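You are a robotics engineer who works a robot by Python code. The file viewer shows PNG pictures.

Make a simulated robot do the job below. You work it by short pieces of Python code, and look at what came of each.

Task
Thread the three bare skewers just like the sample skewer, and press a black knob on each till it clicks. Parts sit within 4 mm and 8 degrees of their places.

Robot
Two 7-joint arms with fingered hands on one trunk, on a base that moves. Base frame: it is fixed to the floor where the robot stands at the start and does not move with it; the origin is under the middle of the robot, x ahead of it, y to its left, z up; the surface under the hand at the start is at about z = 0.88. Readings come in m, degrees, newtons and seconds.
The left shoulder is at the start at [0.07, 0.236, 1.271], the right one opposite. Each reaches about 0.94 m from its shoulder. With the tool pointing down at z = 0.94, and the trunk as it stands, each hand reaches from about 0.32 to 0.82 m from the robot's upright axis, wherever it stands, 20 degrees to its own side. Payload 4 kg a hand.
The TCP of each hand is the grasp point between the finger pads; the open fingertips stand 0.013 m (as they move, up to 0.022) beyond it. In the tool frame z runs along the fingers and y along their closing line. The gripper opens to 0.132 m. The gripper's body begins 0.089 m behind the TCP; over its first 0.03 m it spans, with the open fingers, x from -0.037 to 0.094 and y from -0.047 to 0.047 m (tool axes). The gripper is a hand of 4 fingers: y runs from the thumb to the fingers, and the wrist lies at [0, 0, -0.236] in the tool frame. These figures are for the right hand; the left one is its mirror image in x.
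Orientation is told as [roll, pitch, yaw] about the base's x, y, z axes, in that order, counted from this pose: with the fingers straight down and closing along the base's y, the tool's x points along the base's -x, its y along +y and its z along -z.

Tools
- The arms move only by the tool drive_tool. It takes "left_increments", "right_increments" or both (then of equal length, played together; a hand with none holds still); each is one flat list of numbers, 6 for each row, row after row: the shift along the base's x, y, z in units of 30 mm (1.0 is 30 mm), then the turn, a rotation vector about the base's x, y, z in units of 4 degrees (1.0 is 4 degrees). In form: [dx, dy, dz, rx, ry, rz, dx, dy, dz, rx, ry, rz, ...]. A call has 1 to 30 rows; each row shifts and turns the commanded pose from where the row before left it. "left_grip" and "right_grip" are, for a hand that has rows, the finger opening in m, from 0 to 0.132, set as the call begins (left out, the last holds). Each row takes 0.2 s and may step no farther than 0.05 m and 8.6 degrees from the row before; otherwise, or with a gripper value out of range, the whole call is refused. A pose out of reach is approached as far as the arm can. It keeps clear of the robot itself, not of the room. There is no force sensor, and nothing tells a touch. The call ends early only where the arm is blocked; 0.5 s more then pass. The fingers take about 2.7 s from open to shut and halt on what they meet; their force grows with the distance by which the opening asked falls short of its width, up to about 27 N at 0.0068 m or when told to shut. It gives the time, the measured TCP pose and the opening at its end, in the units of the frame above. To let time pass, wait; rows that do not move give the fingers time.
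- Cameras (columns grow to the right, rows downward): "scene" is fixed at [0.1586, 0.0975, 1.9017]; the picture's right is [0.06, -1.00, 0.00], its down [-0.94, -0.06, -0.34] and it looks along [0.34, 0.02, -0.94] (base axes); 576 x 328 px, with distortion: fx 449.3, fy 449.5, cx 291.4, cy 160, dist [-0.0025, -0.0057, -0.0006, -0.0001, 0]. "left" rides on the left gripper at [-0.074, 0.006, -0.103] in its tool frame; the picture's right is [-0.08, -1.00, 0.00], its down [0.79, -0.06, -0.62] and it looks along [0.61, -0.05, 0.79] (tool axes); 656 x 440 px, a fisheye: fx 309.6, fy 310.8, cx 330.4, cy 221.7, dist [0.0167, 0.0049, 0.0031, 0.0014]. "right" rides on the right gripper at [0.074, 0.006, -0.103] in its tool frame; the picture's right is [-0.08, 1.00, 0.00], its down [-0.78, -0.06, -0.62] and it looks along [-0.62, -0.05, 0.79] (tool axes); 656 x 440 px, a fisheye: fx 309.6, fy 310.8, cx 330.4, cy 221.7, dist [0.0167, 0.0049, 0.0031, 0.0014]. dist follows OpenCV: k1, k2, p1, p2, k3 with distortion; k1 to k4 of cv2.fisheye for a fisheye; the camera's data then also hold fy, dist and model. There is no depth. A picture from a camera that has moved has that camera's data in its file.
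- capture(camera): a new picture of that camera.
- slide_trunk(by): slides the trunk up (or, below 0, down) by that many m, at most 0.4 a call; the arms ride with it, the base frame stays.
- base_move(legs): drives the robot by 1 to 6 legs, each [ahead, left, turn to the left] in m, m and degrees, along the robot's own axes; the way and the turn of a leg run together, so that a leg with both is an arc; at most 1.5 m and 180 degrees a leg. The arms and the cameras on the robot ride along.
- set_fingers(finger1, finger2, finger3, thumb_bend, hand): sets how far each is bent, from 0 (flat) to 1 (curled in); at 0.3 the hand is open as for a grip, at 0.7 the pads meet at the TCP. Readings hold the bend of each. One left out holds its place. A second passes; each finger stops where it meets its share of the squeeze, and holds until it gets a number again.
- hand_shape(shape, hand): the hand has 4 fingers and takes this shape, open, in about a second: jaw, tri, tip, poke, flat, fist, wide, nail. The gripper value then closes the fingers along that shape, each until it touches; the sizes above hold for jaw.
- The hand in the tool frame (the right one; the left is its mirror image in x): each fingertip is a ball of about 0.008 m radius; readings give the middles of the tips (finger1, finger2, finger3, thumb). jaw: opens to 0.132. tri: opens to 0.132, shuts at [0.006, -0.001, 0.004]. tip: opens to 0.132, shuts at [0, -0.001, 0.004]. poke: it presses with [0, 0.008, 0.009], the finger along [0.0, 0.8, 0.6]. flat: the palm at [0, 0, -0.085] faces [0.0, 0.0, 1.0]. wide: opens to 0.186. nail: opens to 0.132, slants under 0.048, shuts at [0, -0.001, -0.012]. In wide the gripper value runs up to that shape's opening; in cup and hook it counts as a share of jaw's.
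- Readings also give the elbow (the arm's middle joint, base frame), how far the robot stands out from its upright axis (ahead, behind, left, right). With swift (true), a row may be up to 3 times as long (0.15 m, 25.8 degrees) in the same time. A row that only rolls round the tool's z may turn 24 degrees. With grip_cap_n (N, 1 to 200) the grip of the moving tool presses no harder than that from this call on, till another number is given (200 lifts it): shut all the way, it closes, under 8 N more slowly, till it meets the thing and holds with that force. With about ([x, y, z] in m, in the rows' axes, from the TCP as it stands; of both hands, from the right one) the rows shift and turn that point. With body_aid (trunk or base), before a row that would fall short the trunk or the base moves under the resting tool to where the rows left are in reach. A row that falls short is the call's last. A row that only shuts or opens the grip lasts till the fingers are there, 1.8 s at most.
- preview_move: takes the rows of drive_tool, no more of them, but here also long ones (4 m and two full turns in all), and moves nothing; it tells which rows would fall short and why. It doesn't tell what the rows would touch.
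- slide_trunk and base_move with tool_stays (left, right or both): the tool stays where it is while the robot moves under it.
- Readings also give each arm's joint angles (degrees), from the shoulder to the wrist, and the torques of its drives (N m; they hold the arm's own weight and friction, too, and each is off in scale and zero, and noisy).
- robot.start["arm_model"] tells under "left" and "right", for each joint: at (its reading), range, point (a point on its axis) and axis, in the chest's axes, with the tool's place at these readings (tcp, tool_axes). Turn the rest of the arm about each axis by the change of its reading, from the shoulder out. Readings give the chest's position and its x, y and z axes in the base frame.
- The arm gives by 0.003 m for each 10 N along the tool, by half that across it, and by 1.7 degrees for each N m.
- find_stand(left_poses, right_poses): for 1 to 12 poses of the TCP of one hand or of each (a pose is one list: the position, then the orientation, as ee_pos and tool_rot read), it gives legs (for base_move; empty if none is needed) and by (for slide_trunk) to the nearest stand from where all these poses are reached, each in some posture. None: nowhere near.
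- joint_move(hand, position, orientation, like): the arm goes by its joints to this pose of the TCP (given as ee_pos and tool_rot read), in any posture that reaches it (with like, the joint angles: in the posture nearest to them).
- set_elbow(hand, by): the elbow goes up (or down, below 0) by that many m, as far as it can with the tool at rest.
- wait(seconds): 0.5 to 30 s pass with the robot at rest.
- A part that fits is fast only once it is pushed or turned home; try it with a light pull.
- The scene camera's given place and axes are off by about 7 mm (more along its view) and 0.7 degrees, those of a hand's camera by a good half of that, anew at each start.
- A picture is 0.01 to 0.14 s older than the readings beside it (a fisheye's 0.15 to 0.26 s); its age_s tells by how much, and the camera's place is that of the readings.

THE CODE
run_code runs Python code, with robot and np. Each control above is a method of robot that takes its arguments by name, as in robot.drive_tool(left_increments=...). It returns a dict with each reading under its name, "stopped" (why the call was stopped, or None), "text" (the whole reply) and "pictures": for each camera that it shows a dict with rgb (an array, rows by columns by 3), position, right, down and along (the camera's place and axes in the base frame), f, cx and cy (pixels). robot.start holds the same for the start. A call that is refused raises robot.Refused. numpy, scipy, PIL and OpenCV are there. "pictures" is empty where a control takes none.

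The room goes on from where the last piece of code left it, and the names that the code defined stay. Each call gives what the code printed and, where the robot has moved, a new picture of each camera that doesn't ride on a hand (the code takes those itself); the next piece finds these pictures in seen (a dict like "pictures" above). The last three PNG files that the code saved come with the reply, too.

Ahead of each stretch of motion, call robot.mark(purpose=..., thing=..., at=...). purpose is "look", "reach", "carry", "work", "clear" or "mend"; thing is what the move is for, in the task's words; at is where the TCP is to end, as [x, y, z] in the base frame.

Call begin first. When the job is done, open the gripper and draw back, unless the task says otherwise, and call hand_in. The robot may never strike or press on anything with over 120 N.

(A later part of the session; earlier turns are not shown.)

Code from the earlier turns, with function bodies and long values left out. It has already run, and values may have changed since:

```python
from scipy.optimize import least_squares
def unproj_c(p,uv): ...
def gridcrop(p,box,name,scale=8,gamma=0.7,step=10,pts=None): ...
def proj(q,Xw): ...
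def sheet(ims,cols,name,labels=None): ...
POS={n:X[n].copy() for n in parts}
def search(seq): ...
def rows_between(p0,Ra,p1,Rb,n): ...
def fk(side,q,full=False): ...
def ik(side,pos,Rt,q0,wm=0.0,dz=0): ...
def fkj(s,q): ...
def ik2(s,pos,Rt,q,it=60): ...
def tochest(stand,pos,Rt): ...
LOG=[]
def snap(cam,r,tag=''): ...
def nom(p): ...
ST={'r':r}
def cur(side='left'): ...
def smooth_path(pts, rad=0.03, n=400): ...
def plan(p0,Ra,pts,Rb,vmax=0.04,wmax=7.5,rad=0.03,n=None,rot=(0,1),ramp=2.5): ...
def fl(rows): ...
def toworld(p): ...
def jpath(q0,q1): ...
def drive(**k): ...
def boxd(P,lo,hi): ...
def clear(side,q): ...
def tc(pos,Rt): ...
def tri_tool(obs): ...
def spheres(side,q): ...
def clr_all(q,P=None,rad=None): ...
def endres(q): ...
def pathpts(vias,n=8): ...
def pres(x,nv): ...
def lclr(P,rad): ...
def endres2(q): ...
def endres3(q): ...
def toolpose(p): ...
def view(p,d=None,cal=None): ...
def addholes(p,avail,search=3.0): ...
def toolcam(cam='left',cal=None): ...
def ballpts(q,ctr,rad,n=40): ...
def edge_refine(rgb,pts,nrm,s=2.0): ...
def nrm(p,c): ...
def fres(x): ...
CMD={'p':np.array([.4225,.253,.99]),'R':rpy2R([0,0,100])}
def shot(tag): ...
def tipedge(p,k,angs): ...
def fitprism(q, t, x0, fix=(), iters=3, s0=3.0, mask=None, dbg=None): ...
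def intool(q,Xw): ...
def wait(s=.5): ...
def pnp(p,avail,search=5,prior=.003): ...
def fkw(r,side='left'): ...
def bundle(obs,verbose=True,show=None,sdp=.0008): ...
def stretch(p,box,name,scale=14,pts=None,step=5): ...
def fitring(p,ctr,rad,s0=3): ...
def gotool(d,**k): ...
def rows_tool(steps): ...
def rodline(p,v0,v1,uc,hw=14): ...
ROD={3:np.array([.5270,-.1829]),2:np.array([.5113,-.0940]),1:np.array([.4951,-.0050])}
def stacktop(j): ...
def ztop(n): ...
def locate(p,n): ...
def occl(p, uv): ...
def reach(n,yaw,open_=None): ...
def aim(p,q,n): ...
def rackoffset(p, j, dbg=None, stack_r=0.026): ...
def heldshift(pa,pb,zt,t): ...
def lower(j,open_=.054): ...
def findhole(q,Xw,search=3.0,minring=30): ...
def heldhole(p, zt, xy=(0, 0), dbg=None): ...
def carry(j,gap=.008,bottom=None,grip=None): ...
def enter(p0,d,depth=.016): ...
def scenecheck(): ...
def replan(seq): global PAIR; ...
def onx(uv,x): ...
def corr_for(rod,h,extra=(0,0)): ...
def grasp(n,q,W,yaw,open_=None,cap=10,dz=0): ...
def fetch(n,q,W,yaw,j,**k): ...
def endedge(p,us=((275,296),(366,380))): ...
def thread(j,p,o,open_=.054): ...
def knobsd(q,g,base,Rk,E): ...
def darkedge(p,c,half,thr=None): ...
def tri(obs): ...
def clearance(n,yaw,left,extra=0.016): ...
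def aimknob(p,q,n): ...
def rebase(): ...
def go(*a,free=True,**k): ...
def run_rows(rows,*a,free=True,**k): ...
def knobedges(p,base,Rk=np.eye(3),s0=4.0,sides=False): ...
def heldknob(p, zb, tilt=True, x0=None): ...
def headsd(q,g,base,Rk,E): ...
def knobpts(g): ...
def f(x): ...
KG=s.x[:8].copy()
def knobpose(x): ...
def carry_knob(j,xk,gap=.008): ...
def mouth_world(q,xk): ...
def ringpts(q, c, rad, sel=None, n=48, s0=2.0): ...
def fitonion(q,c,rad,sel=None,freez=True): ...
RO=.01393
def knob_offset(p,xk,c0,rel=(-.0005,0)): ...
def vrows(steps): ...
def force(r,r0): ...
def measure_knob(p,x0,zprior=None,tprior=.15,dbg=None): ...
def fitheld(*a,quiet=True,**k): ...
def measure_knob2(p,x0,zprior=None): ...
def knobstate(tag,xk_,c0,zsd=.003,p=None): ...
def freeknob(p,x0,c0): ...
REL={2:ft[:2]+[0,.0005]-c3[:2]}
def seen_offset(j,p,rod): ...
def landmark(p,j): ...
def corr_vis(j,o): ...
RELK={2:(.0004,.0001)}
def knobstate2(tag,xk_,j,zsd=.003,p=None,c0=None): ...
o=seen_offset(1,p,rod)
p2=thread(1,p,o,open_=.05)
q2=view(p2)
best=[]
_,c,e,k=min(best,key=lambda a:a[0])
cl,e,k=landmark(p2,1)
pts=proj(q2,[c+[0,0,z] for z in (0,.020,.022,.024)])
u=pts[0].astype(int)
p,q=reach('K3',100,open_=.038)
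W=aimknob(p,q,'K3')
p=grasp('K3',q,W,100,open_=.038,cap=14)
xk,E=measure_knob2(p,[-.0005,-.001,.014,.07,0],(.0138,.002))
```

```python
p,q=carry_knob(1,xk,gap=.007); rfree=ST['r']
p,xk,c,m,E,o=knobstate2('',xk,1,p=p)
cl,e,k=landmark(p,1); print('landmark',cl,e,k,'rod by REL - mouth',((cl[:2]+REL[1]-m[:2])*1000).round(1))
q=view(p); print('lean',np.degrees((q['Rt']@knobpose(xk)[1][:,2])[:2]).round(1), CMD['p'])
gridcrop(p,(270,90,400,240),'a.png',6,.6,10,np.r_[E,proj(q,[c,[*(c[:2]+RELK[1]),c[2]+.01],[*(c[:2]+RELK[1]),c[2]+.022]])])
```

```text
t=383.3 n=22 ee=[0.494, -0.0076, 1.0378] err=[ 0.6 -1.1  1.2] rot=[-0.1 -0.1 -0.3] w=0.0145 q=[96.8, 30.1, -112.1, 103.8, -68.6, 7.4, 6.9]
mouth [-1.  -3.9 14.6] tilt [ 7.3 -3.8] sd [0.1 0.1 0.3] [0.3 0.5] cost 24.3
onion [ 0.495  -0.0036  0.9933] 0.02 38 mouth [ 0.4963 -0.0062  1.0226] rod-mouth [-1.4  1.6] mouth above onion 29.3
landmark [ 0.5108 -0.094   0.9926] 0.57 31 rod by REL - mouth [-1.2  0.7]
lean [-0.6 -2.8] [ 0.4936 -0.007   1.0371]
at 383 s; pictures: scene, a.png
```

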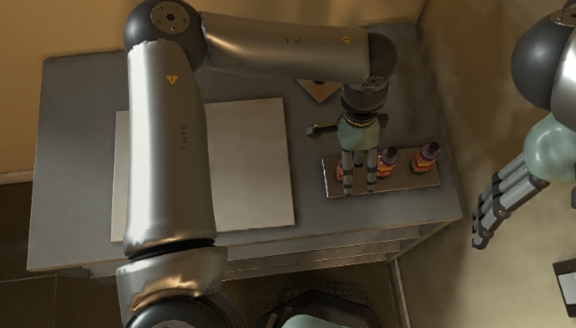

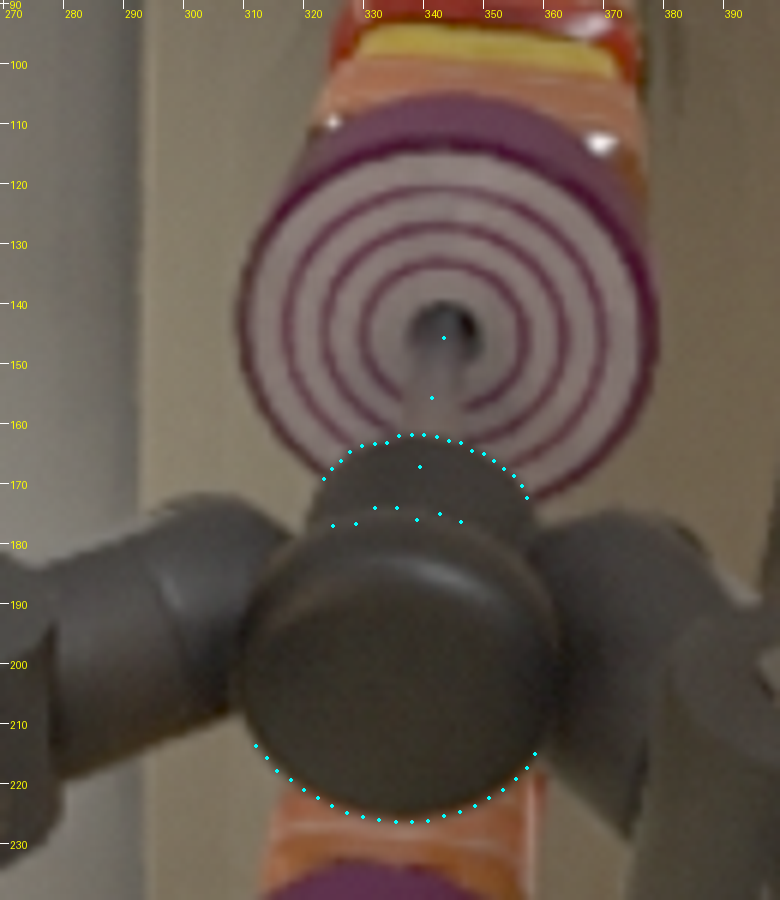

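```python
xk=np.array([-.0013,-.0037,.0139,.118,-.05])
ee=np.array(ST['r']['left_ee_pos']); tgt=ee+[-.0012,.0010,-.0046]-np.array([.0004,-.0004,.0006])
d=tgt-CMD['p']; print(d*1000)
r=run_rows(vrows([d*[.6,.6,.5],d*[.4,.4,.5],[0,0,0],[0,0,0]]),free=False); rfree=r
p,xk1,c,m,E,o=knobstate2('lowK',xk,1,zsd=.001)
cl,e,k=landmark(p,1); print('landmark',cl,e,k,'rod by REL - mouth',((cl[:2]+REL[1]-m[:2])*1000).round(1))
q=view(p)
gridcrop(p,(270,90,400,240),'a.png',6,.6,10,np.r_[E,proj(q,[c,[*(c[:2]+RELK[1]),c[2]+.01],[*(c[:2]+RELK[1]),c[2]+.022]])])
```

```text
[-1.2392  0.7545 -4.496 ]
t=384.2 n=4 ee=[0.4924, -0.0065, 1.0332] err=[ 0.  -0.3  0.6] rot=[-0.1 -0.1 -0.2] w=0.0145 tq=[19.05, -0.66, 11.26, 1.12, 0.23, 0.24, 0.11]
mouth [-1.1 -3.9 14.3] tilt [ 7.3 -2.9] sd [0.1 0.1 0.2] [0.4 0.5] cost 24.7
onion [ 0.4947 -0.0039  0.9934] 0.26 34 mouth [ 0.4946 -0.0053  1.0183] rod-mouth [0.1 0.4] mouth above onion 24.8
landmark [ 0.5107 -0.0941  0.993 ] 0.73 31 rod by REL - mouth [ 0.4 -0.2]
at 384 s; pictures: scene, a.png
```

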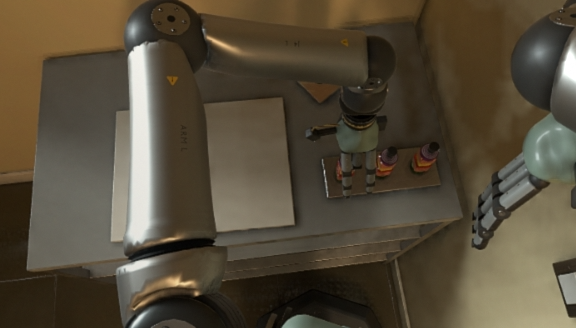

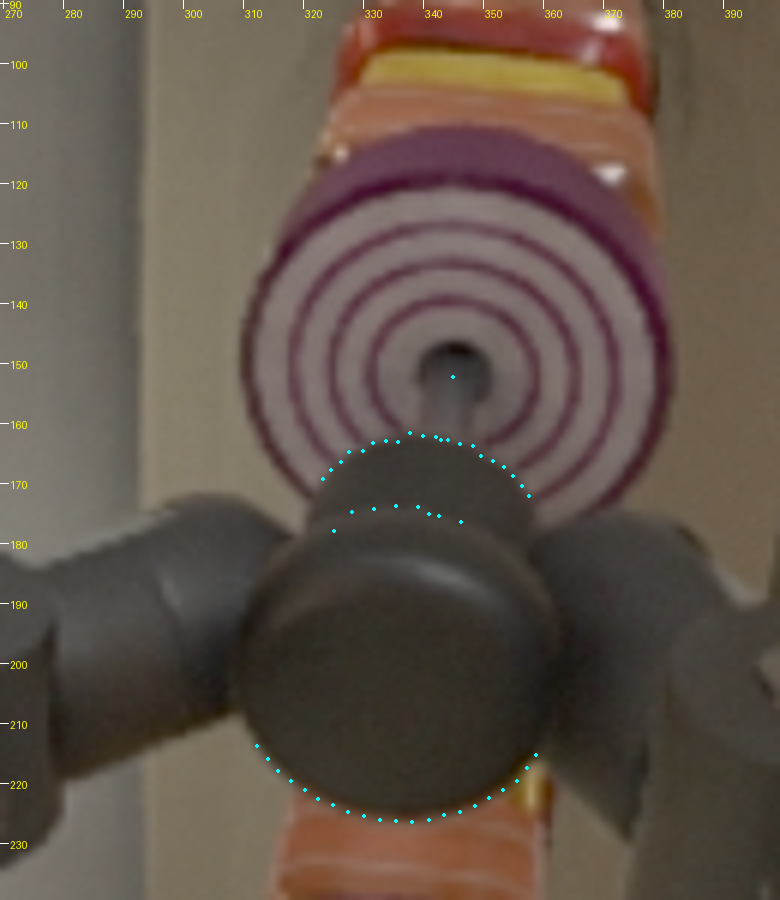

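```python
robot.mark(purpose='work',thing='black knob',at=[.4926,-.0065,1.014])
r=run_rows(vrows([[.0002,-.0001,-.0015],[0,0,-.0024],[0,0,-.0024],[0,0,-.0018],[0,0,0],[0,0,0]]),free=False)
print('force',force(r,rfree).round(1))
p,xk2,c,m,E,o=knobstate2('inK',xk1,1)
q=view(p)
gridcrop(p,(270,90,400,240),'a.png',6,.6,10,np.r_[E,proj(q,[c])])
```

```text
t=385.5 n=6 ee=[0.4928, -0.0064, 1.0241] err=[ 0.2 -0.1 -0.4] rot=[-0.1 -0.1 -0.2] w=0.0145 tq=[19.34, -0.17, 10.99, 1.62, 0.14, 0.24, 0.01]
force [ 0.2 -0.4 -0.2]
mouth [-1.2 -3.8 13.9] tilt [ 7.5 -1.6] sd [0.1 0.1 0.3] [0.4 0.5] cost 48.6
onion [ 0.4942 -0.0037  0.9931] 0.04 30 mouth [ 0.4948 -0.005   1.0106] rod-mouth [-0.6  0.2] mouth above onion 17.5
at 386 s; pictures: scene, a.png
```

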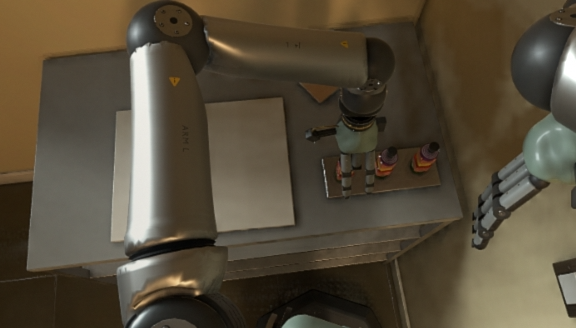

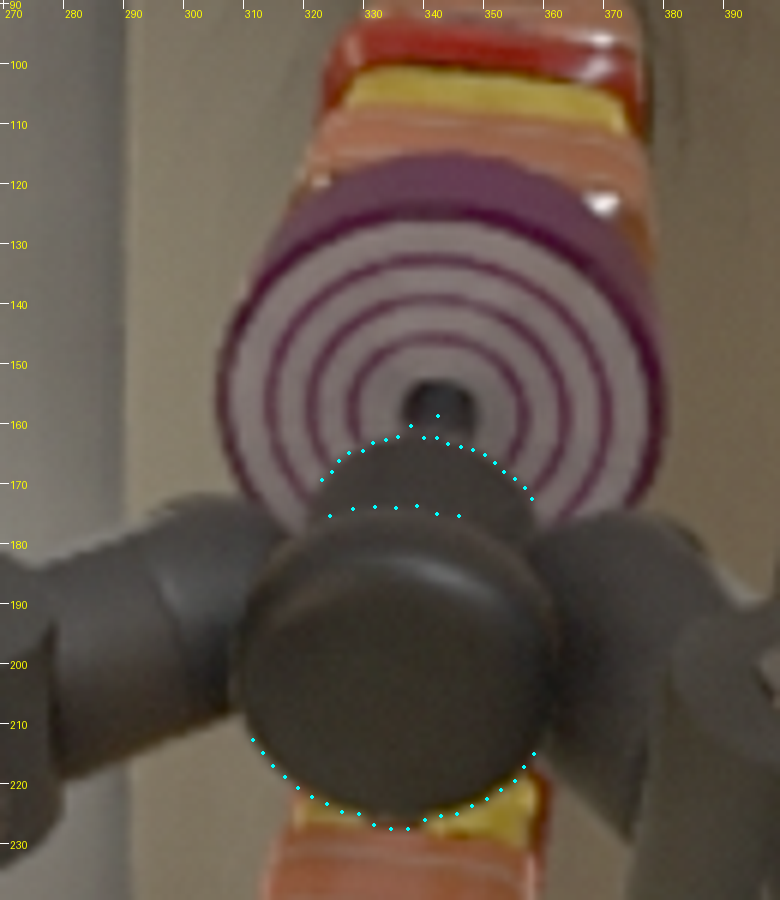

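```python
r=run_rows(vrows([[0,0,-.003]]*5+[[0,0,-.0025],[0,0,-.0012],[0,0,0]]),grip=0.0,cap=24,free=False,check=False)
print('force',force(r,rfree).round(1))
p,xk3,c,m,E,o=knobstate2('pressK',xk2+[0,0.001,-.002,0,0],1); P_press=p
q=view(p)
gridcrop(p,(270,90,400,250),'a.png',6,.6,10,np.r_[E,proj(q,[c])])
```

```text
t=387.6 n=8 ee=[0.4943, -0.0102, 1.0112] err=[ 1.7 -3.9  5.4] rot=[-0.3 -0.4 -0.1] w=0.0146 tq=[13.51, -0.36, 3.98, 1.82, -1.7, 0.73, -0.02]
force [ 3.3 -5.7 12. ]
mouth [-6.  -1.5  8.4] tilt [ 7.2 -3.7] sd [0.1 0.1 0.2] [0.3 0.5] cost 46.6
onion [ 0.4953 -0.0051  0.9952] 1.4 13 mouth [ 0.4945 -0.0044  1.0019] rod-mouth [ 0.9 -1.7] mouth above onion 6.7
at 388 s; pictures: scene, a.png
```

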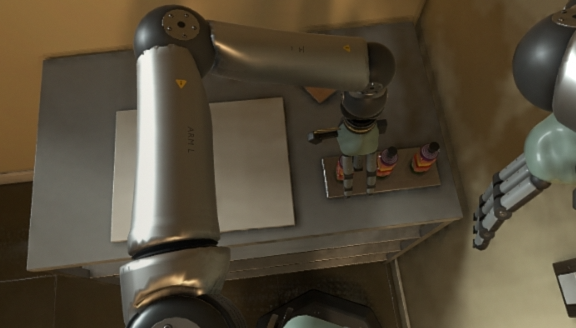

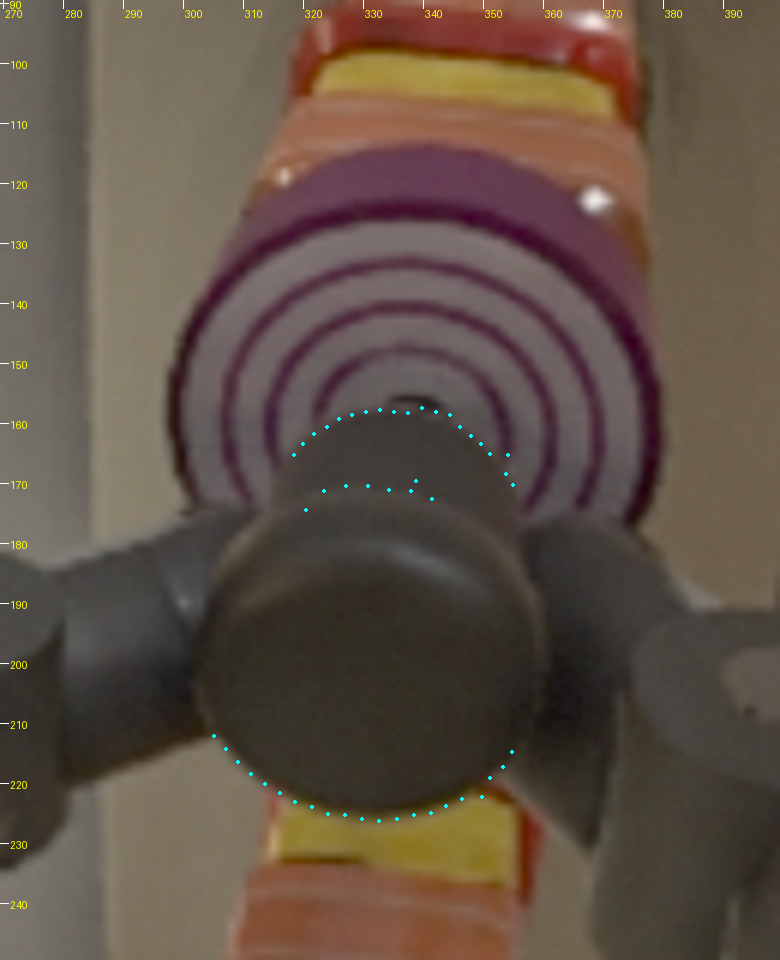

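```python
def onionfit(p,j,vmax=172):
    q=view(p); best=[]
    for dx in (-.002,0,.002):
        for dy in (-.004,-.002,0,.002,.004):
            c0=np.r_[ROD[j],.9932]+[dx,dy,0]; u0=proj(q,c0)[0]
            try:
                cc,_,e,k=fitonion(q,c0,RO,sel=lambda a: a[1]<vmax and np.hypot(a[0]-u0[0],(a[1]-u0[1]-14)*.9)>24); best.append((e-.02*k+abs(cc[2]-.9932)*200,cc,e,k))
            except Exception: pass
    return min(best,key=lambda a:a[0])[1:]
c,e,k=onionfit(p,1); q=view(p); print(c,e,k,proj(q,c))
m=mouth_world(q,xk3); print('mouth',m,(m-c)*1000)
# near edge of the neck on the known rod axis, for several heights
for h in (.008,.009,.010,.011,.012,.014,.016):
    a=np.linspace(0,2*np.pi,200); ring=np.c_[c[0]+RELK[1][0]+KG[0]*np.cos(a),c[1]+RELK[1][1]+KG[0]*np.sin(a),np.full(200,c[2]+h)]
    print(h,proj(q,ring)[:,1].min().round(1),end=' | ')
print(KG)
print(r['left_fingertips'], r['left_bend'])
```

```text
[ 0.4942 -0.0028  0.9929] 0.2 30 [[337.9676 162.192 ]]
mouth [ 0.4945 -0.0044  1.0019] [ 0.3124 -1.6667  8.9971]
0.008 154.6 | 0.009 155.7 | 0.01 156.8 | 0.011 158.0 | 0.012 159.1 | 0.014 161.4 | 0.016 163.8 | [0.0088 0.0048 0.0107 0.0217 0.0025 0.0116 0.0087 0.0001]
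[[-0.0228, 0.0783, 0.0042], [0.0004, 0.0109, 0.0036], [0.0226, 0.0782, 0.0041], [-0.0002, -0.0131, 0.0005]] [0.27, 0.69, 0.27, 0.65]
at 388 s; pictures: none, as the robot has not moved
```

```python
RELK[3]=(-.0003,-.0009)
def neckheight(p,j):
    c,e,k=onionfit(p,j); q=view(p); a=np.linspace(0,2*np.pi,400)
    ring=lambda h:proj(q,np.c_[c[0]+RELK[j][0]+KG[0]*np.cos(a),c[1]+RELK[j][1]+KG[0]*np.sin(a),np.full(400,c[2]+h)])
    uv=ring(.0105); u0=uv[uv[:,1].argmin()]; cen=uv.mean(0); n_=uv-cen; n_/=np.linalg.norm(n_,axis=1,keepdims=True)
    sel=np.where((n_[:,1]<-.6)&(np.abs(n_[:,0])>.35))[0][::3]
    E=edge_refine(p['rgb'],uv[sel],n_[sel],3)
    def f(x):
        D=unproj_c(q,E)@q['R'].T; Wd=q['c']+D*((c[2]+x[0]-q['c'][2])/D[:,2])[:,None]
        return (np.linalg.norm(Wd[:,:2]-(c[:2]+RELK[j]+np.array([x[1],0])),axis=1)-KG[0])/.0002
    s=least_squares(f,[.0105,0],x_scale=1e-3,loss='soft_l1'); return (s.x*1000).round(1),c.round(4),e
tags={pp['id']:pp for pp in LOG if pp['tag'] in('inK','inK4','pressK','pressK2','pullK','relK')}
for i,pp in tags.items():
    j=min(ROD,key=lambda j:abs(ROD[j][1]-pp['ee'][1]))
    try: print(i,pp['tag'],j,pp['ee'][2],*neckheight(pp,j))
    except Exception as ex: print(i,ex)
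```

```text
49 inK 3 1.027 [ 9.5 -0.3] [ 0.5269 -0.1814  0.9927] 0.05
54 inK4 3 1.0235 [10.6  0. ] [ 0.5257 -0.1811  0.9932] 0.04
55 pressK 3 1.0139 [11.3  0.6] [ 0.5266 -0.1807  0.9932] 0.34
56 pressK2 3 1.0142 [10.6  0.1] [ 0.5271 -0.181   0.9941] 0.13
57 pullK 3 1.0153 [10.8  0. ] [ 0.5273 -0.1816  0.9931] 0.05
58 relK 3 1.0168 [10.6 -0. ] [ 0.527  -0.1807  0.9932] 0.06
93 inK 2 1.0241 [ 9.4 -0.1] [ 0.5111 -0.0932  0.9932] 0.08
94 pressK 2 1.0139 [10.5 -0.2] [ 0.5104 -0.093   0.9932] 0.03
95 pullK 2 1.016 [10.5 -0.4] [ 0.5103 -0.0942  0.9931] 0.04
96 relK 2 1.0158 [11.2 -0.5] [ 0.5101 -0.0941  0.993 ] 0.09
131 inK 1 1.0241 [ 9.7 -0.3] [ 0.4942 -0.0037  0.9931] 0.03
132 pressK 1 1.0112 [10.5 -0.1] [ 0.4942 -0.0028  0.9929] 0.2
at 388 s; pictures: none, as the robot has not moved
```

```python
r=run_rows(vrows([[0,.0008,.004],[0,.0008,.004],[0,0,.003],[0,0,.002],[0,0,0]]),grip=0.0,cap=14,free=False,check=False)
print('force',force(r,rfree).round(1))
p=shot('pullK'); print(neckheight(p,1))
sheet([np.array(gridcrop(a,(285,110,385,245),None,5,.6,10)) for a in (P_press,p)],2,'a.png')
```

```text
t=388.8 n=5 ee=[0.4945, -0.0088, 1.0191] err=[ 1.9 -4.1  0.3] rot=[-0.4 -0.  -0.3] w=0.012 tq=[19.22, 2.1, 8.22, 2.15, -2.62, 0.98, 0.04]
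force [ 3.2 -9.2 -4.6]
(array([10.5, -0.2]), array([ 0.4946, -0.0027,  0.9937]), np.float64(0.07))
at 389 s; pictures: scene, a.png
```

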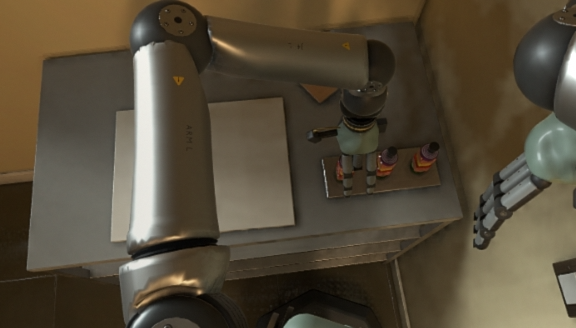

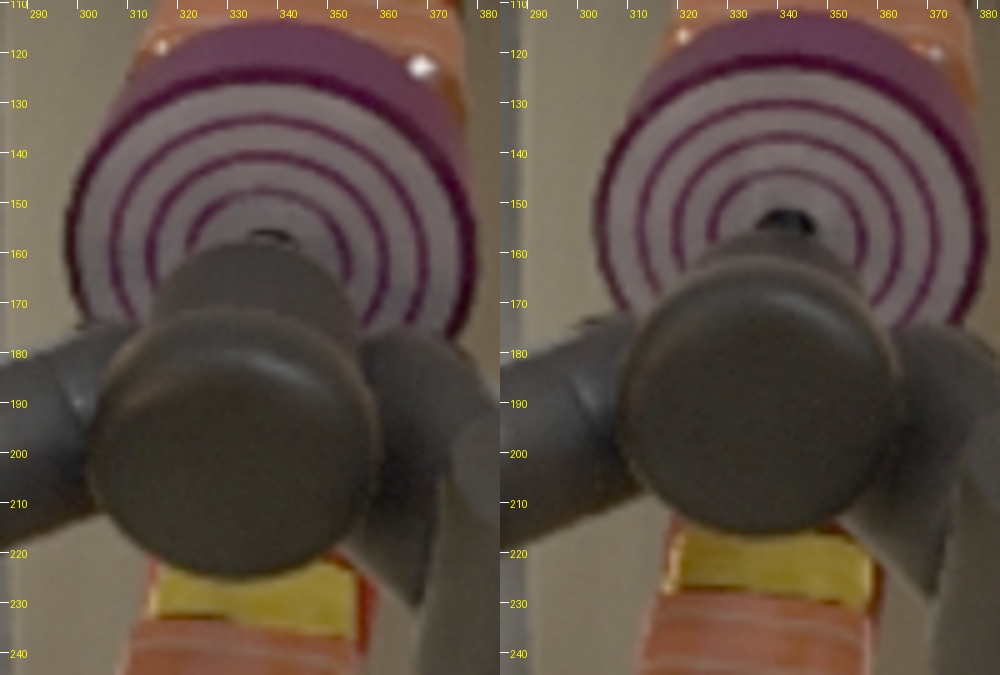

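```python
robot.mark(purpose='mend',thing='black knob',at=[float(v) for v in CMD['p']])
r=run_rows(np.zeros((1,6)),grip=.036,free=False,check=False,cap=10)
if r['left_grip_width']<.033: r=wait()
print('force',force(r,rfree).round(1))
p=shot('freeK'); c,e,k=onionfit(p,1); print(neckheight(p,1))
x_,c,m,E=freeknob(p,[0,-.002,.0145,.11,-.02],c)
gridcrop(p,(270,100,410,260),'a.png',6,.6,10,E)
```

```text
t=390.7 n=1 ee=[0.4921, -0.0055, 1.0199] err=[-0.5 -0.8  1.1] rot=[-0.   0.2 -0.1] w=0.0354 tq=[18.88, -1.33, 10.78, 1.16, 0.2, 0.24, 0.02]
force [ 0.1 -0.1  0.9]
(array([10.9,  0. ]), array([ 0.494 , -0.0033,  0.9929]), np.float64(0.06))
mouth [-1.4 -3.2 13.3] tilt [5.5 1.6] sd [0.2 0.1 0.4] [0.2 0.7] cost 55.4
onion [ 0.494  -0.0033  0.9928] 0.09 27 mouth [ 0.4939 -0.0035  1.0058] rod-mouth [-0.5  0.2] mouth above onion 12.9
lean deg [0.4 2.8] top [ 0.4941 -0.0024  1.0274]
at 391 s; pictures: scene, a.png
```

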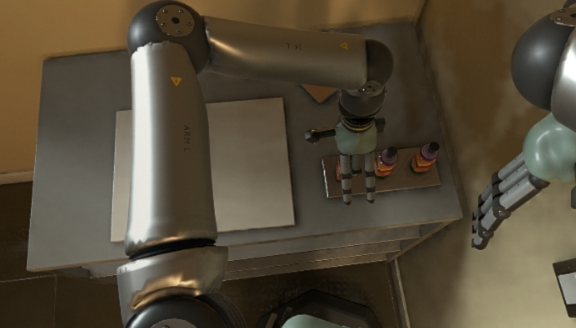

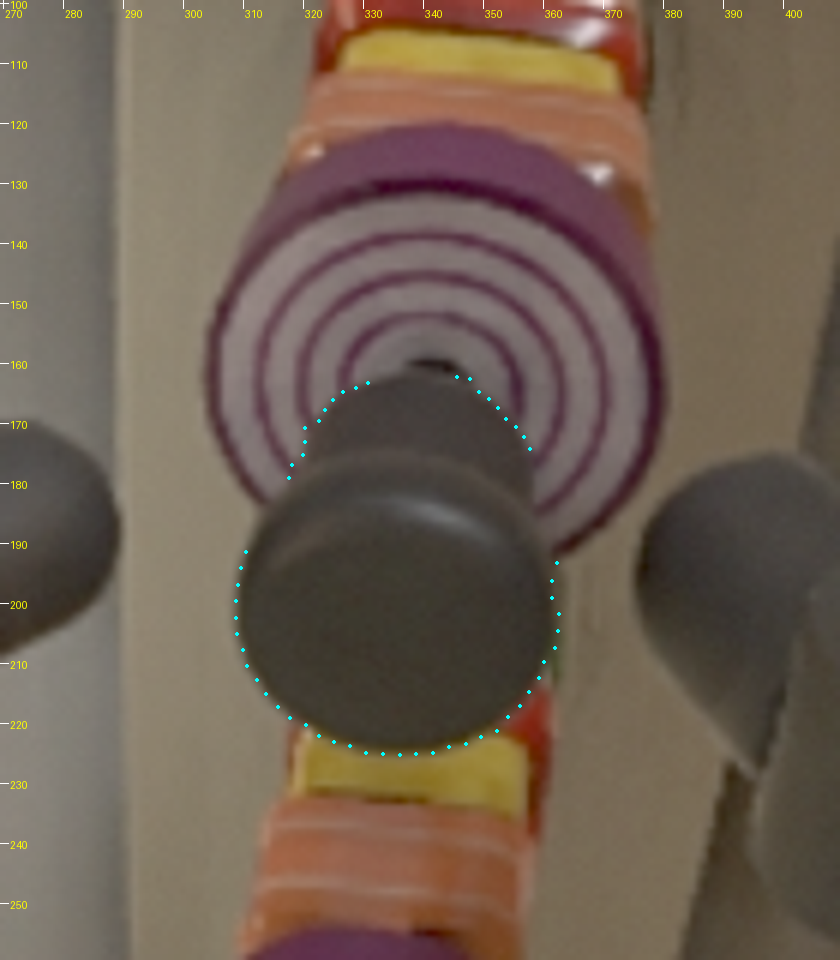

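```python
q=view(p); kt=intool(q,np.r_[c[:2]+RELK[1],c[2]+.0106+.010]); print('knob waist in tool',(kt*1000).round(1))
d=q['Rt']@(kt-np.array([0.0001,-.0012,.0036])); d+= .4*(q['t']-CMD['p']); print('move',(d*1000).round(1))
robot.mark(purpose='mend',thing='black knob',at=[float(v) for v in CMD['p']+d])
r=run_rows(vrows([d*.6,d*.4,[0,0,0]]),free=False,check=False); rfree=r
p=shot('regrip'); c,e,k=onionfit(p,1); q=view(p); kt=intool(q,np.r_[c[:2]+RELK[1],c[2]+.0106+.010]); print('knob waist in tool',(kt*1000).round(1))
gridcrop(p,(270,100,410,260),'a.png',6,.6,10)
```

```text
knob waist in tool [-0.5 -2.2  5.7]
move [ 0.6  0.6 -2. ]
t=391.6 n=3 ee=[0.4929, -0.0042, 1.0179] err=[-0.3 -0.1  1.1] rot=[-0.   0.2 -0.1] w=0.0354 tq=[19.35, -0.66, 10.78, 1.07, 0.31, 0.33, 0.01]
knob waist in tool [ 0.  -1.7  3.6]
at 392 s; pictures: scene, a.png
```

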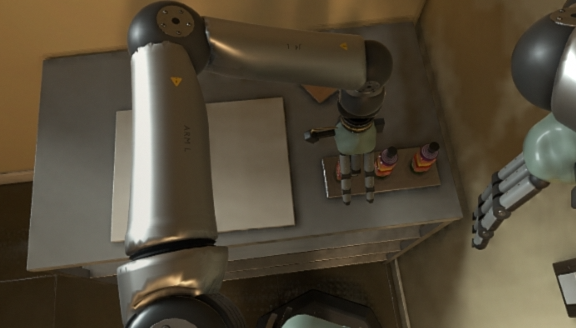

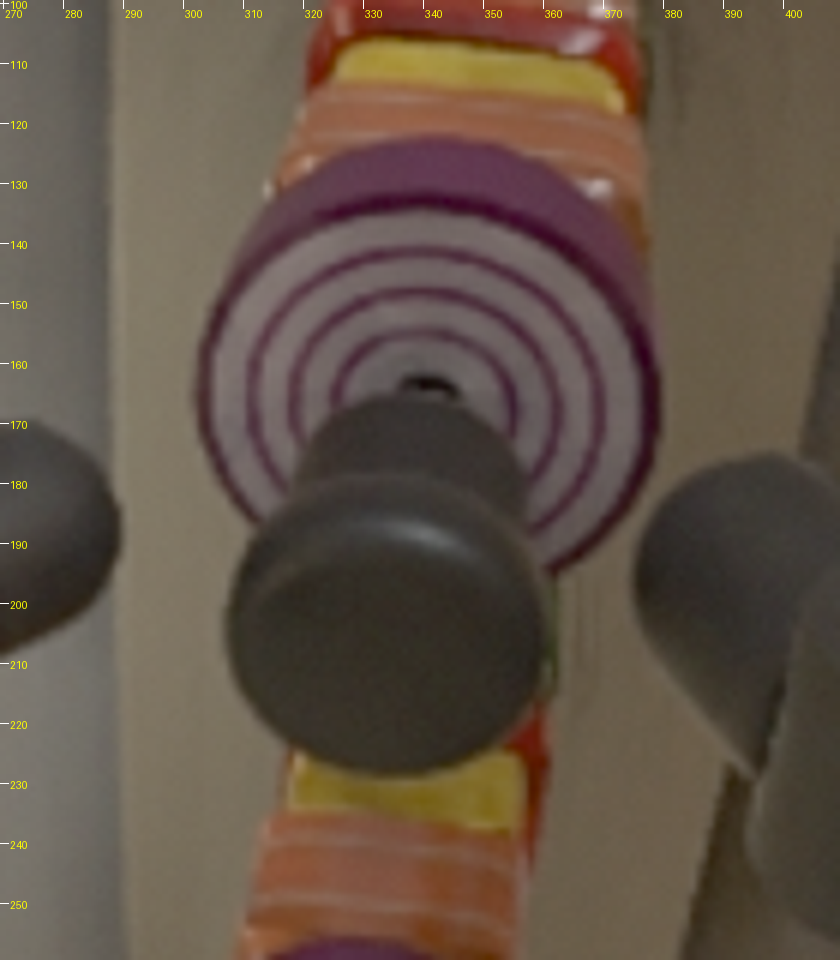

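```python
robot.mark(purpose='work',thing='black knob',at=[float(v) for v in CMD['p']+[0,0,.003]])
r=run_rows(np.zeros((1,6)),grip=0.0,cap=14,free=False,check=False)
if r['left_grip_width']>.019: r=wait()
print('force',force(r,rfree).round(1)); P0=shot('pinchK')
r=run_rows(vrows([[0,0,.002],[0,0,.002],[0,0,0],[0,0,0]]),free=False,check=False)
print('force',force(r,rfree).round(1))
p=shot('pullK'); print(neckheight(P0,1),neckheight(p,1))
sheet([np.array(gridcrop(a,(285,110,385,245),None,5,.6,10)) for a in (P0,p)],2,'a.png')
```

```text
t=394.2 n=1 ee=[0.4941, -0.0045, 1.0165] err=[ 0.9 -0.4 -0.3] rot=[-0.   0.1 -0.1] w=0.0133 tq=[17.68, -1.25, 10.67, 2.52, 0.2, 0.7, 0.05]
force [2.1 0.  1.2]
t=395.2 n=4 ee=[0.4936, -0.0041, 1.0207] err=[ 0.4  0.  -0.1] rot=[-0.   0.1 -0.2] w=0.0132 tq=[18.7, -1.78, 11.39, 1.21, 0.19, 0.61, 0.04]
force [ 1.1 -0.1 -1. ]
(array([12.1, -0.1]), array([ 0.4951, -0.0037,  0.9919]), np.float64(0.03)) (array([ 9.3, -0.2]), array([ 0.4945, -0.0042,  0.9943]), np.float64(0.09))
at 395 s; pictures: scene, a.png
```

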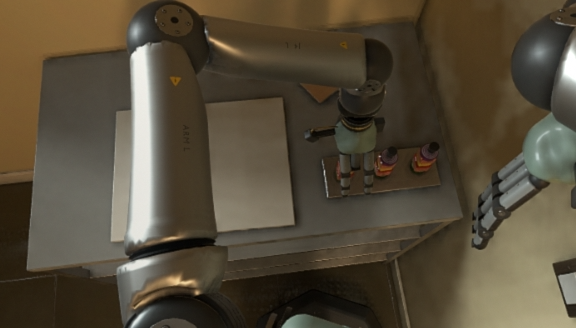

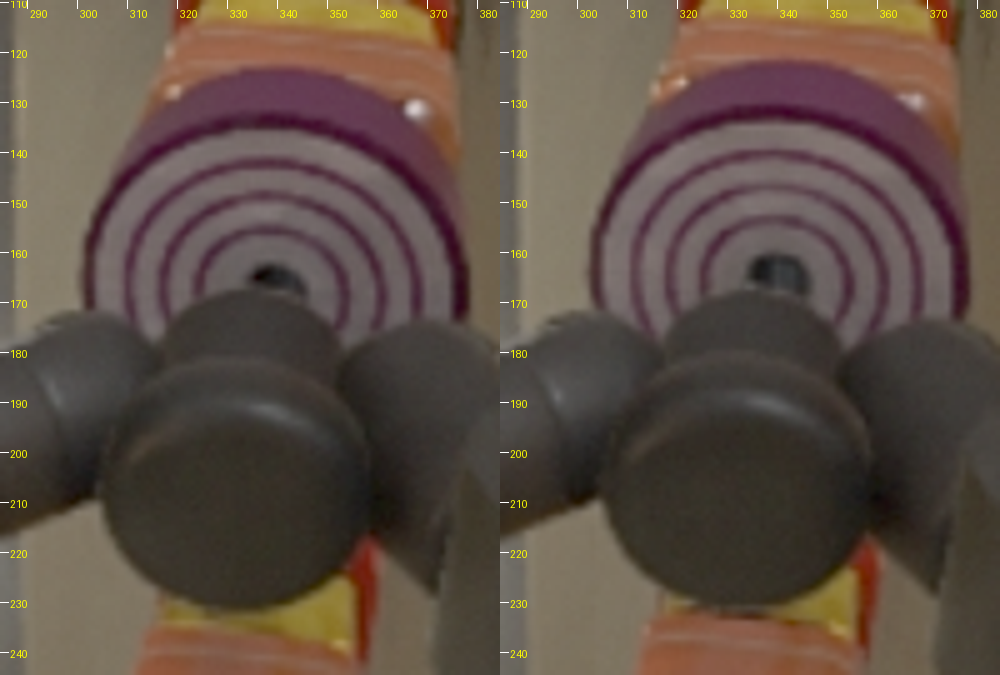

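```python
robot.mark(purpose='mend',thing='black knob',at=[float(v) for v in CMD['p']+[0,0,.014]])
r=run_rows(vrows([[0,0,.003],[0,0,.004],[0,0,.004],[0,0,.003],[0,0,0],[0,0,0]]),free=False,check=False); rfree=r
p,xk,c,m,E,o=knobstate2('overK',np.array([.0003,-.0017,.012,.1,-.03]),1,zsd=.002)
cl,e,k=landmark(p,1); print('landmark',cl,e,k,'rod by REL - mouth',((cl[:2]+REL[1]-m[:2])*1000).round(1))
q=view(p); print('lean',np.degrees((q['Rt']@knobpose(xk)[1][:,2])[:2]).round(1), CMD['p'], r['left_fingertips'])
gridcrop(p,(270,90,400,245),'a.png',6,.6,10,np.r_[E,proj(q,[c,[*(c[:2]+RELK[1]),c[2]+.01],[*(c[:2]+RELK[1]),c[2]+.022]])])
```

```text
t=396.5 n=6 ee=[0.4931, -0.0046, 1.0348] err=[-0.1 -0.5 -0. ] rot=[-0.   0.1 -0.1] w=0.0131 tq=[19.42, -1.74, 11.0, 0.12, 0.22, 0.35, 0.01]
mouth [ 0.9 -1.5 13.2] tilt [ 4.4 -4.4] sd [0.1 0.1 0.2] [0.4 0.4] cost 20.4
onion [ 0.4951 -0.0049  0.9933] 0.16 33 mouth [ 0.4939 -0.006   1.0217] rod-mouth [1.2 0.1] mouth above onion 28.5
landmark [ 0.511  -0.0945  0.9935] 0.7 31 rod by REL - mouth [1.5 0.1]
lean [ 2.4 -2.8] [ 0.4932 -0.0041  1.0348] [[-0.0237, 0.0784, 0.0041], [-0.0005, 0.0133, 0.0052], [0.0232, 0.0791, 0.0034], [0.0, -0.0161, 0.003]]
at 397 s; pictures: scene, a.png
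```

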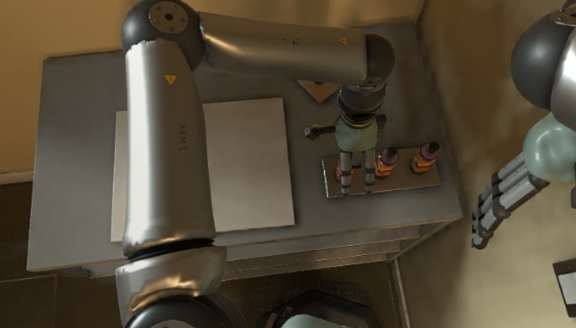

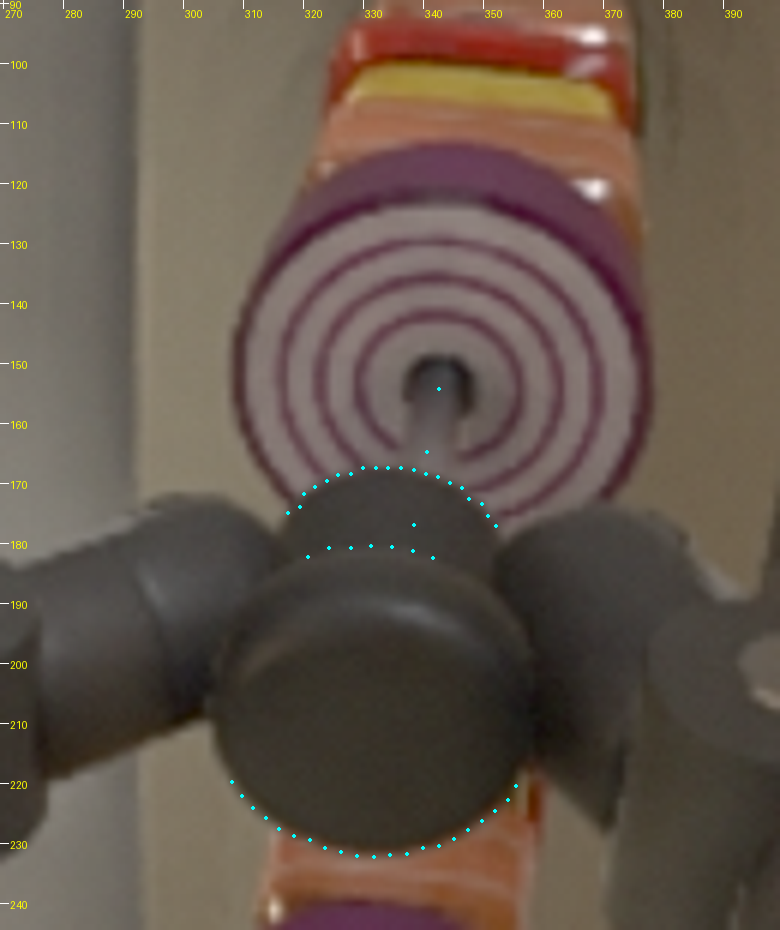

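```python
ee=np.array(ST['r']['left_ee_pos']); tgt=ee+[.00085,.0003,-.0034]-np.array([0,-.0003,.0002])
d=tgt-CMD['p']; print(d*1000)
rows=np.array(vrows([d*[.6,.6,.5],d*[.4,.4,.5],[0,0,0],[0,0,0]])).reshape(-1,6); rows[:2,3]=-.5/4; rows[:2,4]=-1./4
r=run_rows(rows,free=False); rfree=r
p,xk,c,m,E,o=knobstate2('lowK',xk,1,zsd=.001)
cl,e,k=landmark(p,1); print('landmark',cl,e,k,'rod by REL - mouth',((cl[:2]+REL[1]-m[:2])*1000).round(1))
q=view(p); print('lean',np.degrees((q['Rt']@knobpose(xk)[1][:,2])[:2]).round(1))
gridcrop(p,(270,90,400,245),'a.png',6,.6,10,np.r_[E,proj(q,[c,[*(c[:2]+RELK[1]),c[2]+.01],[*(c[:2]+RELK[1]),c[2]+.022]])])
```

```text
[ 0.702   0.1313 -3.6041]
t=397.5 n=4 ee=[0.494, -0.0043, 1.0325] err=[ 0.  -0.3  1.3] rot=[-0.9 -1.9 -0. ] w=0.0131 tq=[19.39, -0.43, 11.55, 1.39, 0.16, 0.21, 0.08]
mouth [ 1.  -1.6 13.4] tilt [ 5.  -4.5] sd [0.1 0.1 0.2] [0.4 0.5] cost 18.0
onion [ 0.4947 -0.0044  0.9935] 0.07 34 mouth [ 0.4943 -0.0061  1.0184] rod-mouth [0.4 0.7] mouth above onion 24.9
landmark [ 0.5107 -0.0949  0.9926] 0.8 31 rod by REL - mouth [ 0.8 -0.3]
lean [-0.1 -2.3]
at 398 s; pictures: scene, a.png
```

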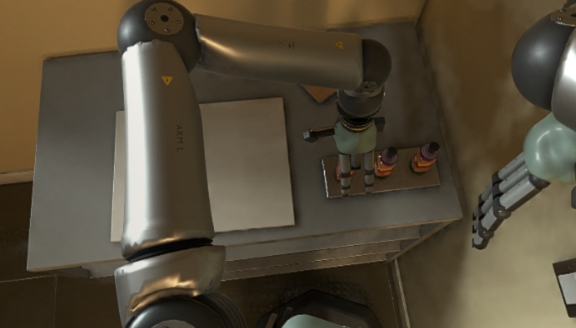

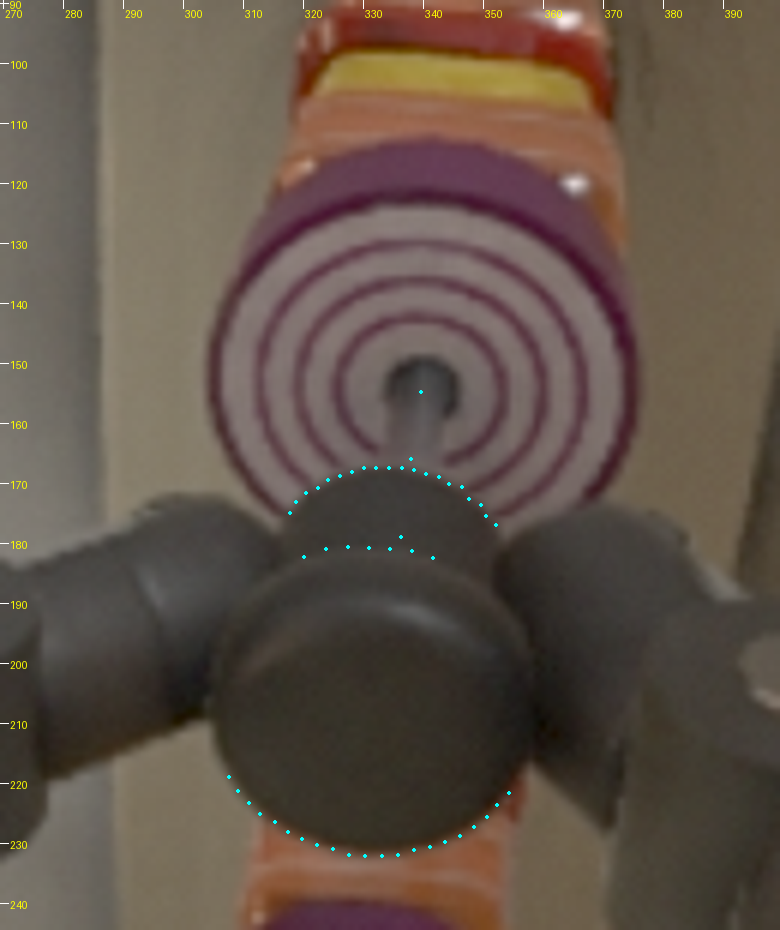

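```python
robot.mark(purpose='work',thing='black knob',at=[.4944,-.004,1.014])
r=run_rows(vrows([[.0004,.0003,-.0012],[0,0,-.0024],[0,0,-.0024],[0,0,-.0018],[0,0,0],[0,0,0]]),free=False)
print('force',force(r,rfree).round(1),CMD['p'])
p,xk2,c,m,E,o=knobstate2('inK',xk,1)
q=view(p)
gridcrop(p,(270,90,400,245),'a.png',6,.6,10,np.r_[E,proj(q,[c])])
```

```text
t=398.8 n=6 ee=[0.4944, -0.0035, 1.0242] err=[0.  0.2 0.8] rot=[-0.9 -1.9 -0. ] w=0.0131 tq=[18.88, -1.57, 10.53, 1.25, 0.14, 0.1, 0.03]
force [-0.3  0.1  2.6] [ 0.4944 -0.0037  1.0234]
mouth [ 1.3 -1.3 13.5] tilt [ 4.  -3.3] sd [0.1 0.1 0.2] [0.4 0.5] cost 21.1
onion [ 0.4945 -0.0034  0.9929] 0.06 29 mouth [ 0.4952 -0.0049  1.0105] rod-mouth [-0.7  0.5] mouth above onion 17.5
at 399 s; pictures: scene, a.png
```

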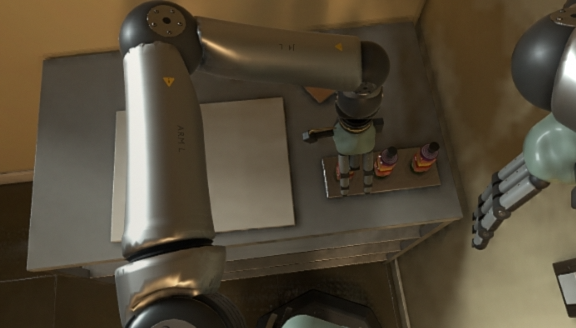

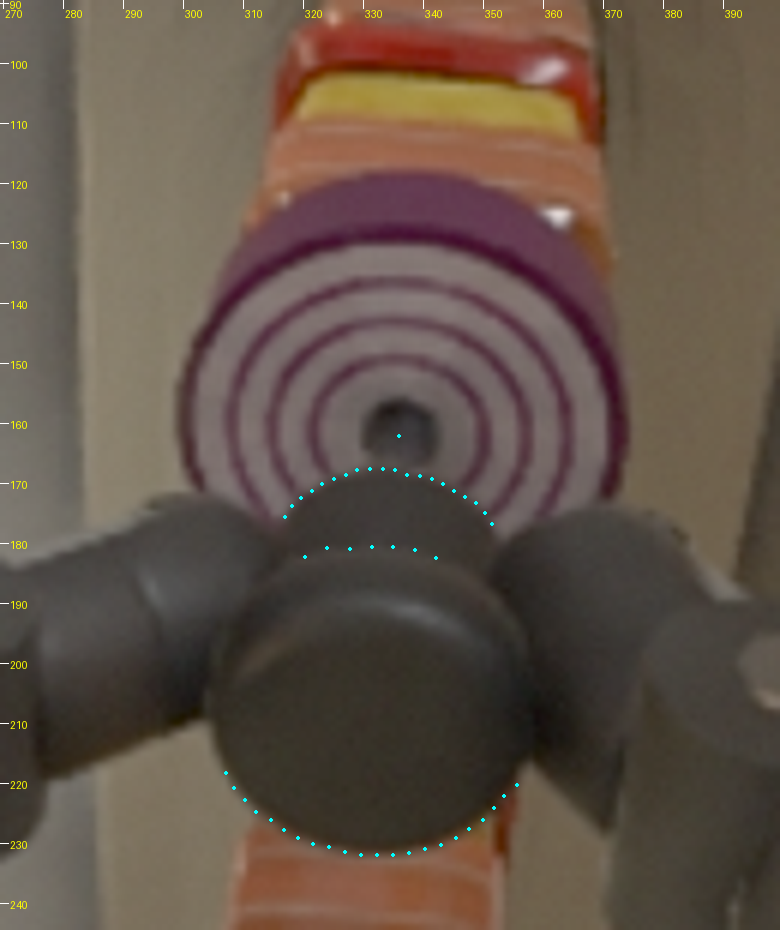

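```python
r=run_rows(vrows([[-.0003,-.0003,-.003]]+[[0,0,-.003]]*3+[[0,0,-.002],[0,0,-.0015],[0,0,-.001],[0,0,0]]),grip=0.0,cap=26,free=False,check=False)
print('force',force(r,rfree).round(1),CMD['p'])
p=shot('pressK'); P_press=p; print(neckheight(p,1))
xk3,E=measure_knob2(p,xk2+[0,0,-.002,0,0],(.0115,.003))
gridcrop(p,(270,90,400,255),'a.png',6,.6,10,E)
```

```text
t=400.5 n=8 ee=[0.4958, -0.0052, 1.0128] err=[ 1.8 -1.2  5.9] rot=[-1.2 -2.1 -0. ] w=0.0138 tq=[12.43, -3.56, 6.81, 2.19, 1.23, 0.46, 0.08]
force [ 1.9  4.4 18.7] [ 0.494  -0.004   1.0069]
(array([10.7, -0. ]), array([ 0.4955, -0.0046,  0.9934]), np.float64(0.27))
mouth [ 0.6 -0.5 11.2] tilt [ 4.7 -6.7] sd [0.1 0.1 0.2] [0.4 0.6] cost 65.3
at 401 s; pictures: scene, a.png
```

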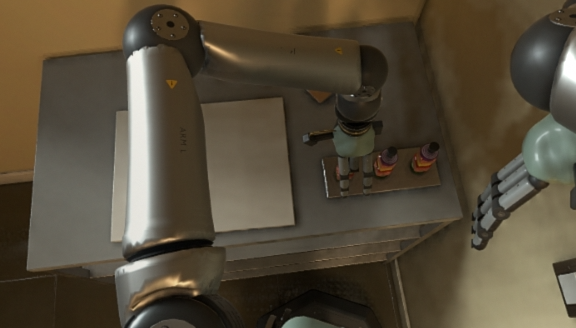

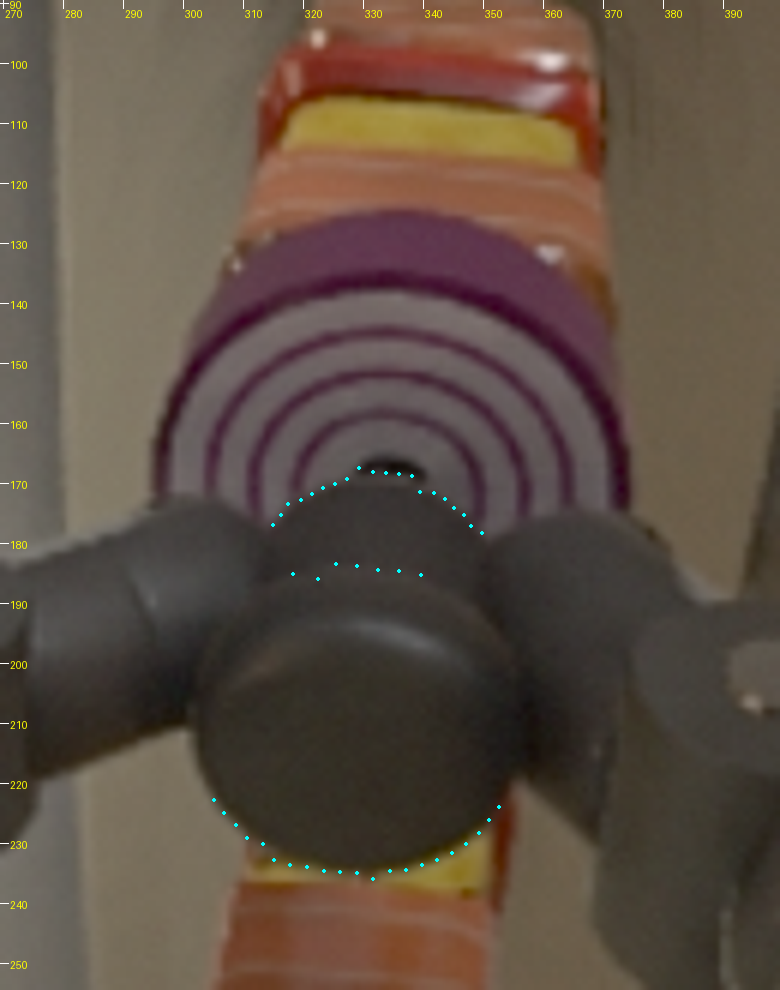

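```python
r=run_rows(vrows([[0,0,.004],[0,0,.0035],[0,0,.0025],[0,0,.0012],[0,0,0],[0,0,0]]),free=False,check=False)
print('force',force(r,rfree).round(1),CMD['p'])
p=shot('pullK'); print(neckheight(p,1))
sheet([np.array(gridcrop(a,(285,115,385,245),None,5,.6,10)) for a in (P_press,p)],2,'a.png')
```

```text
t=401.9 n=6 ee=[0.4955, -0.0047, 1.0196] err=[ 1.5 -0.7  1.5] rot=[-1.  -2.  -0.1] w=0.0127 tq=[18.71, -2.04, 11.35, 1.55, 0.43, 0.55, 0.01]
force [1.3 1.  1.1] [ 0.494  -0.004   1.0181]
(array([9.2, 0.1]), array([ 0.4955, -0.0031,  0.9945]), np.float64(0.07))
at 402 s; pictures: scene, a.png
```

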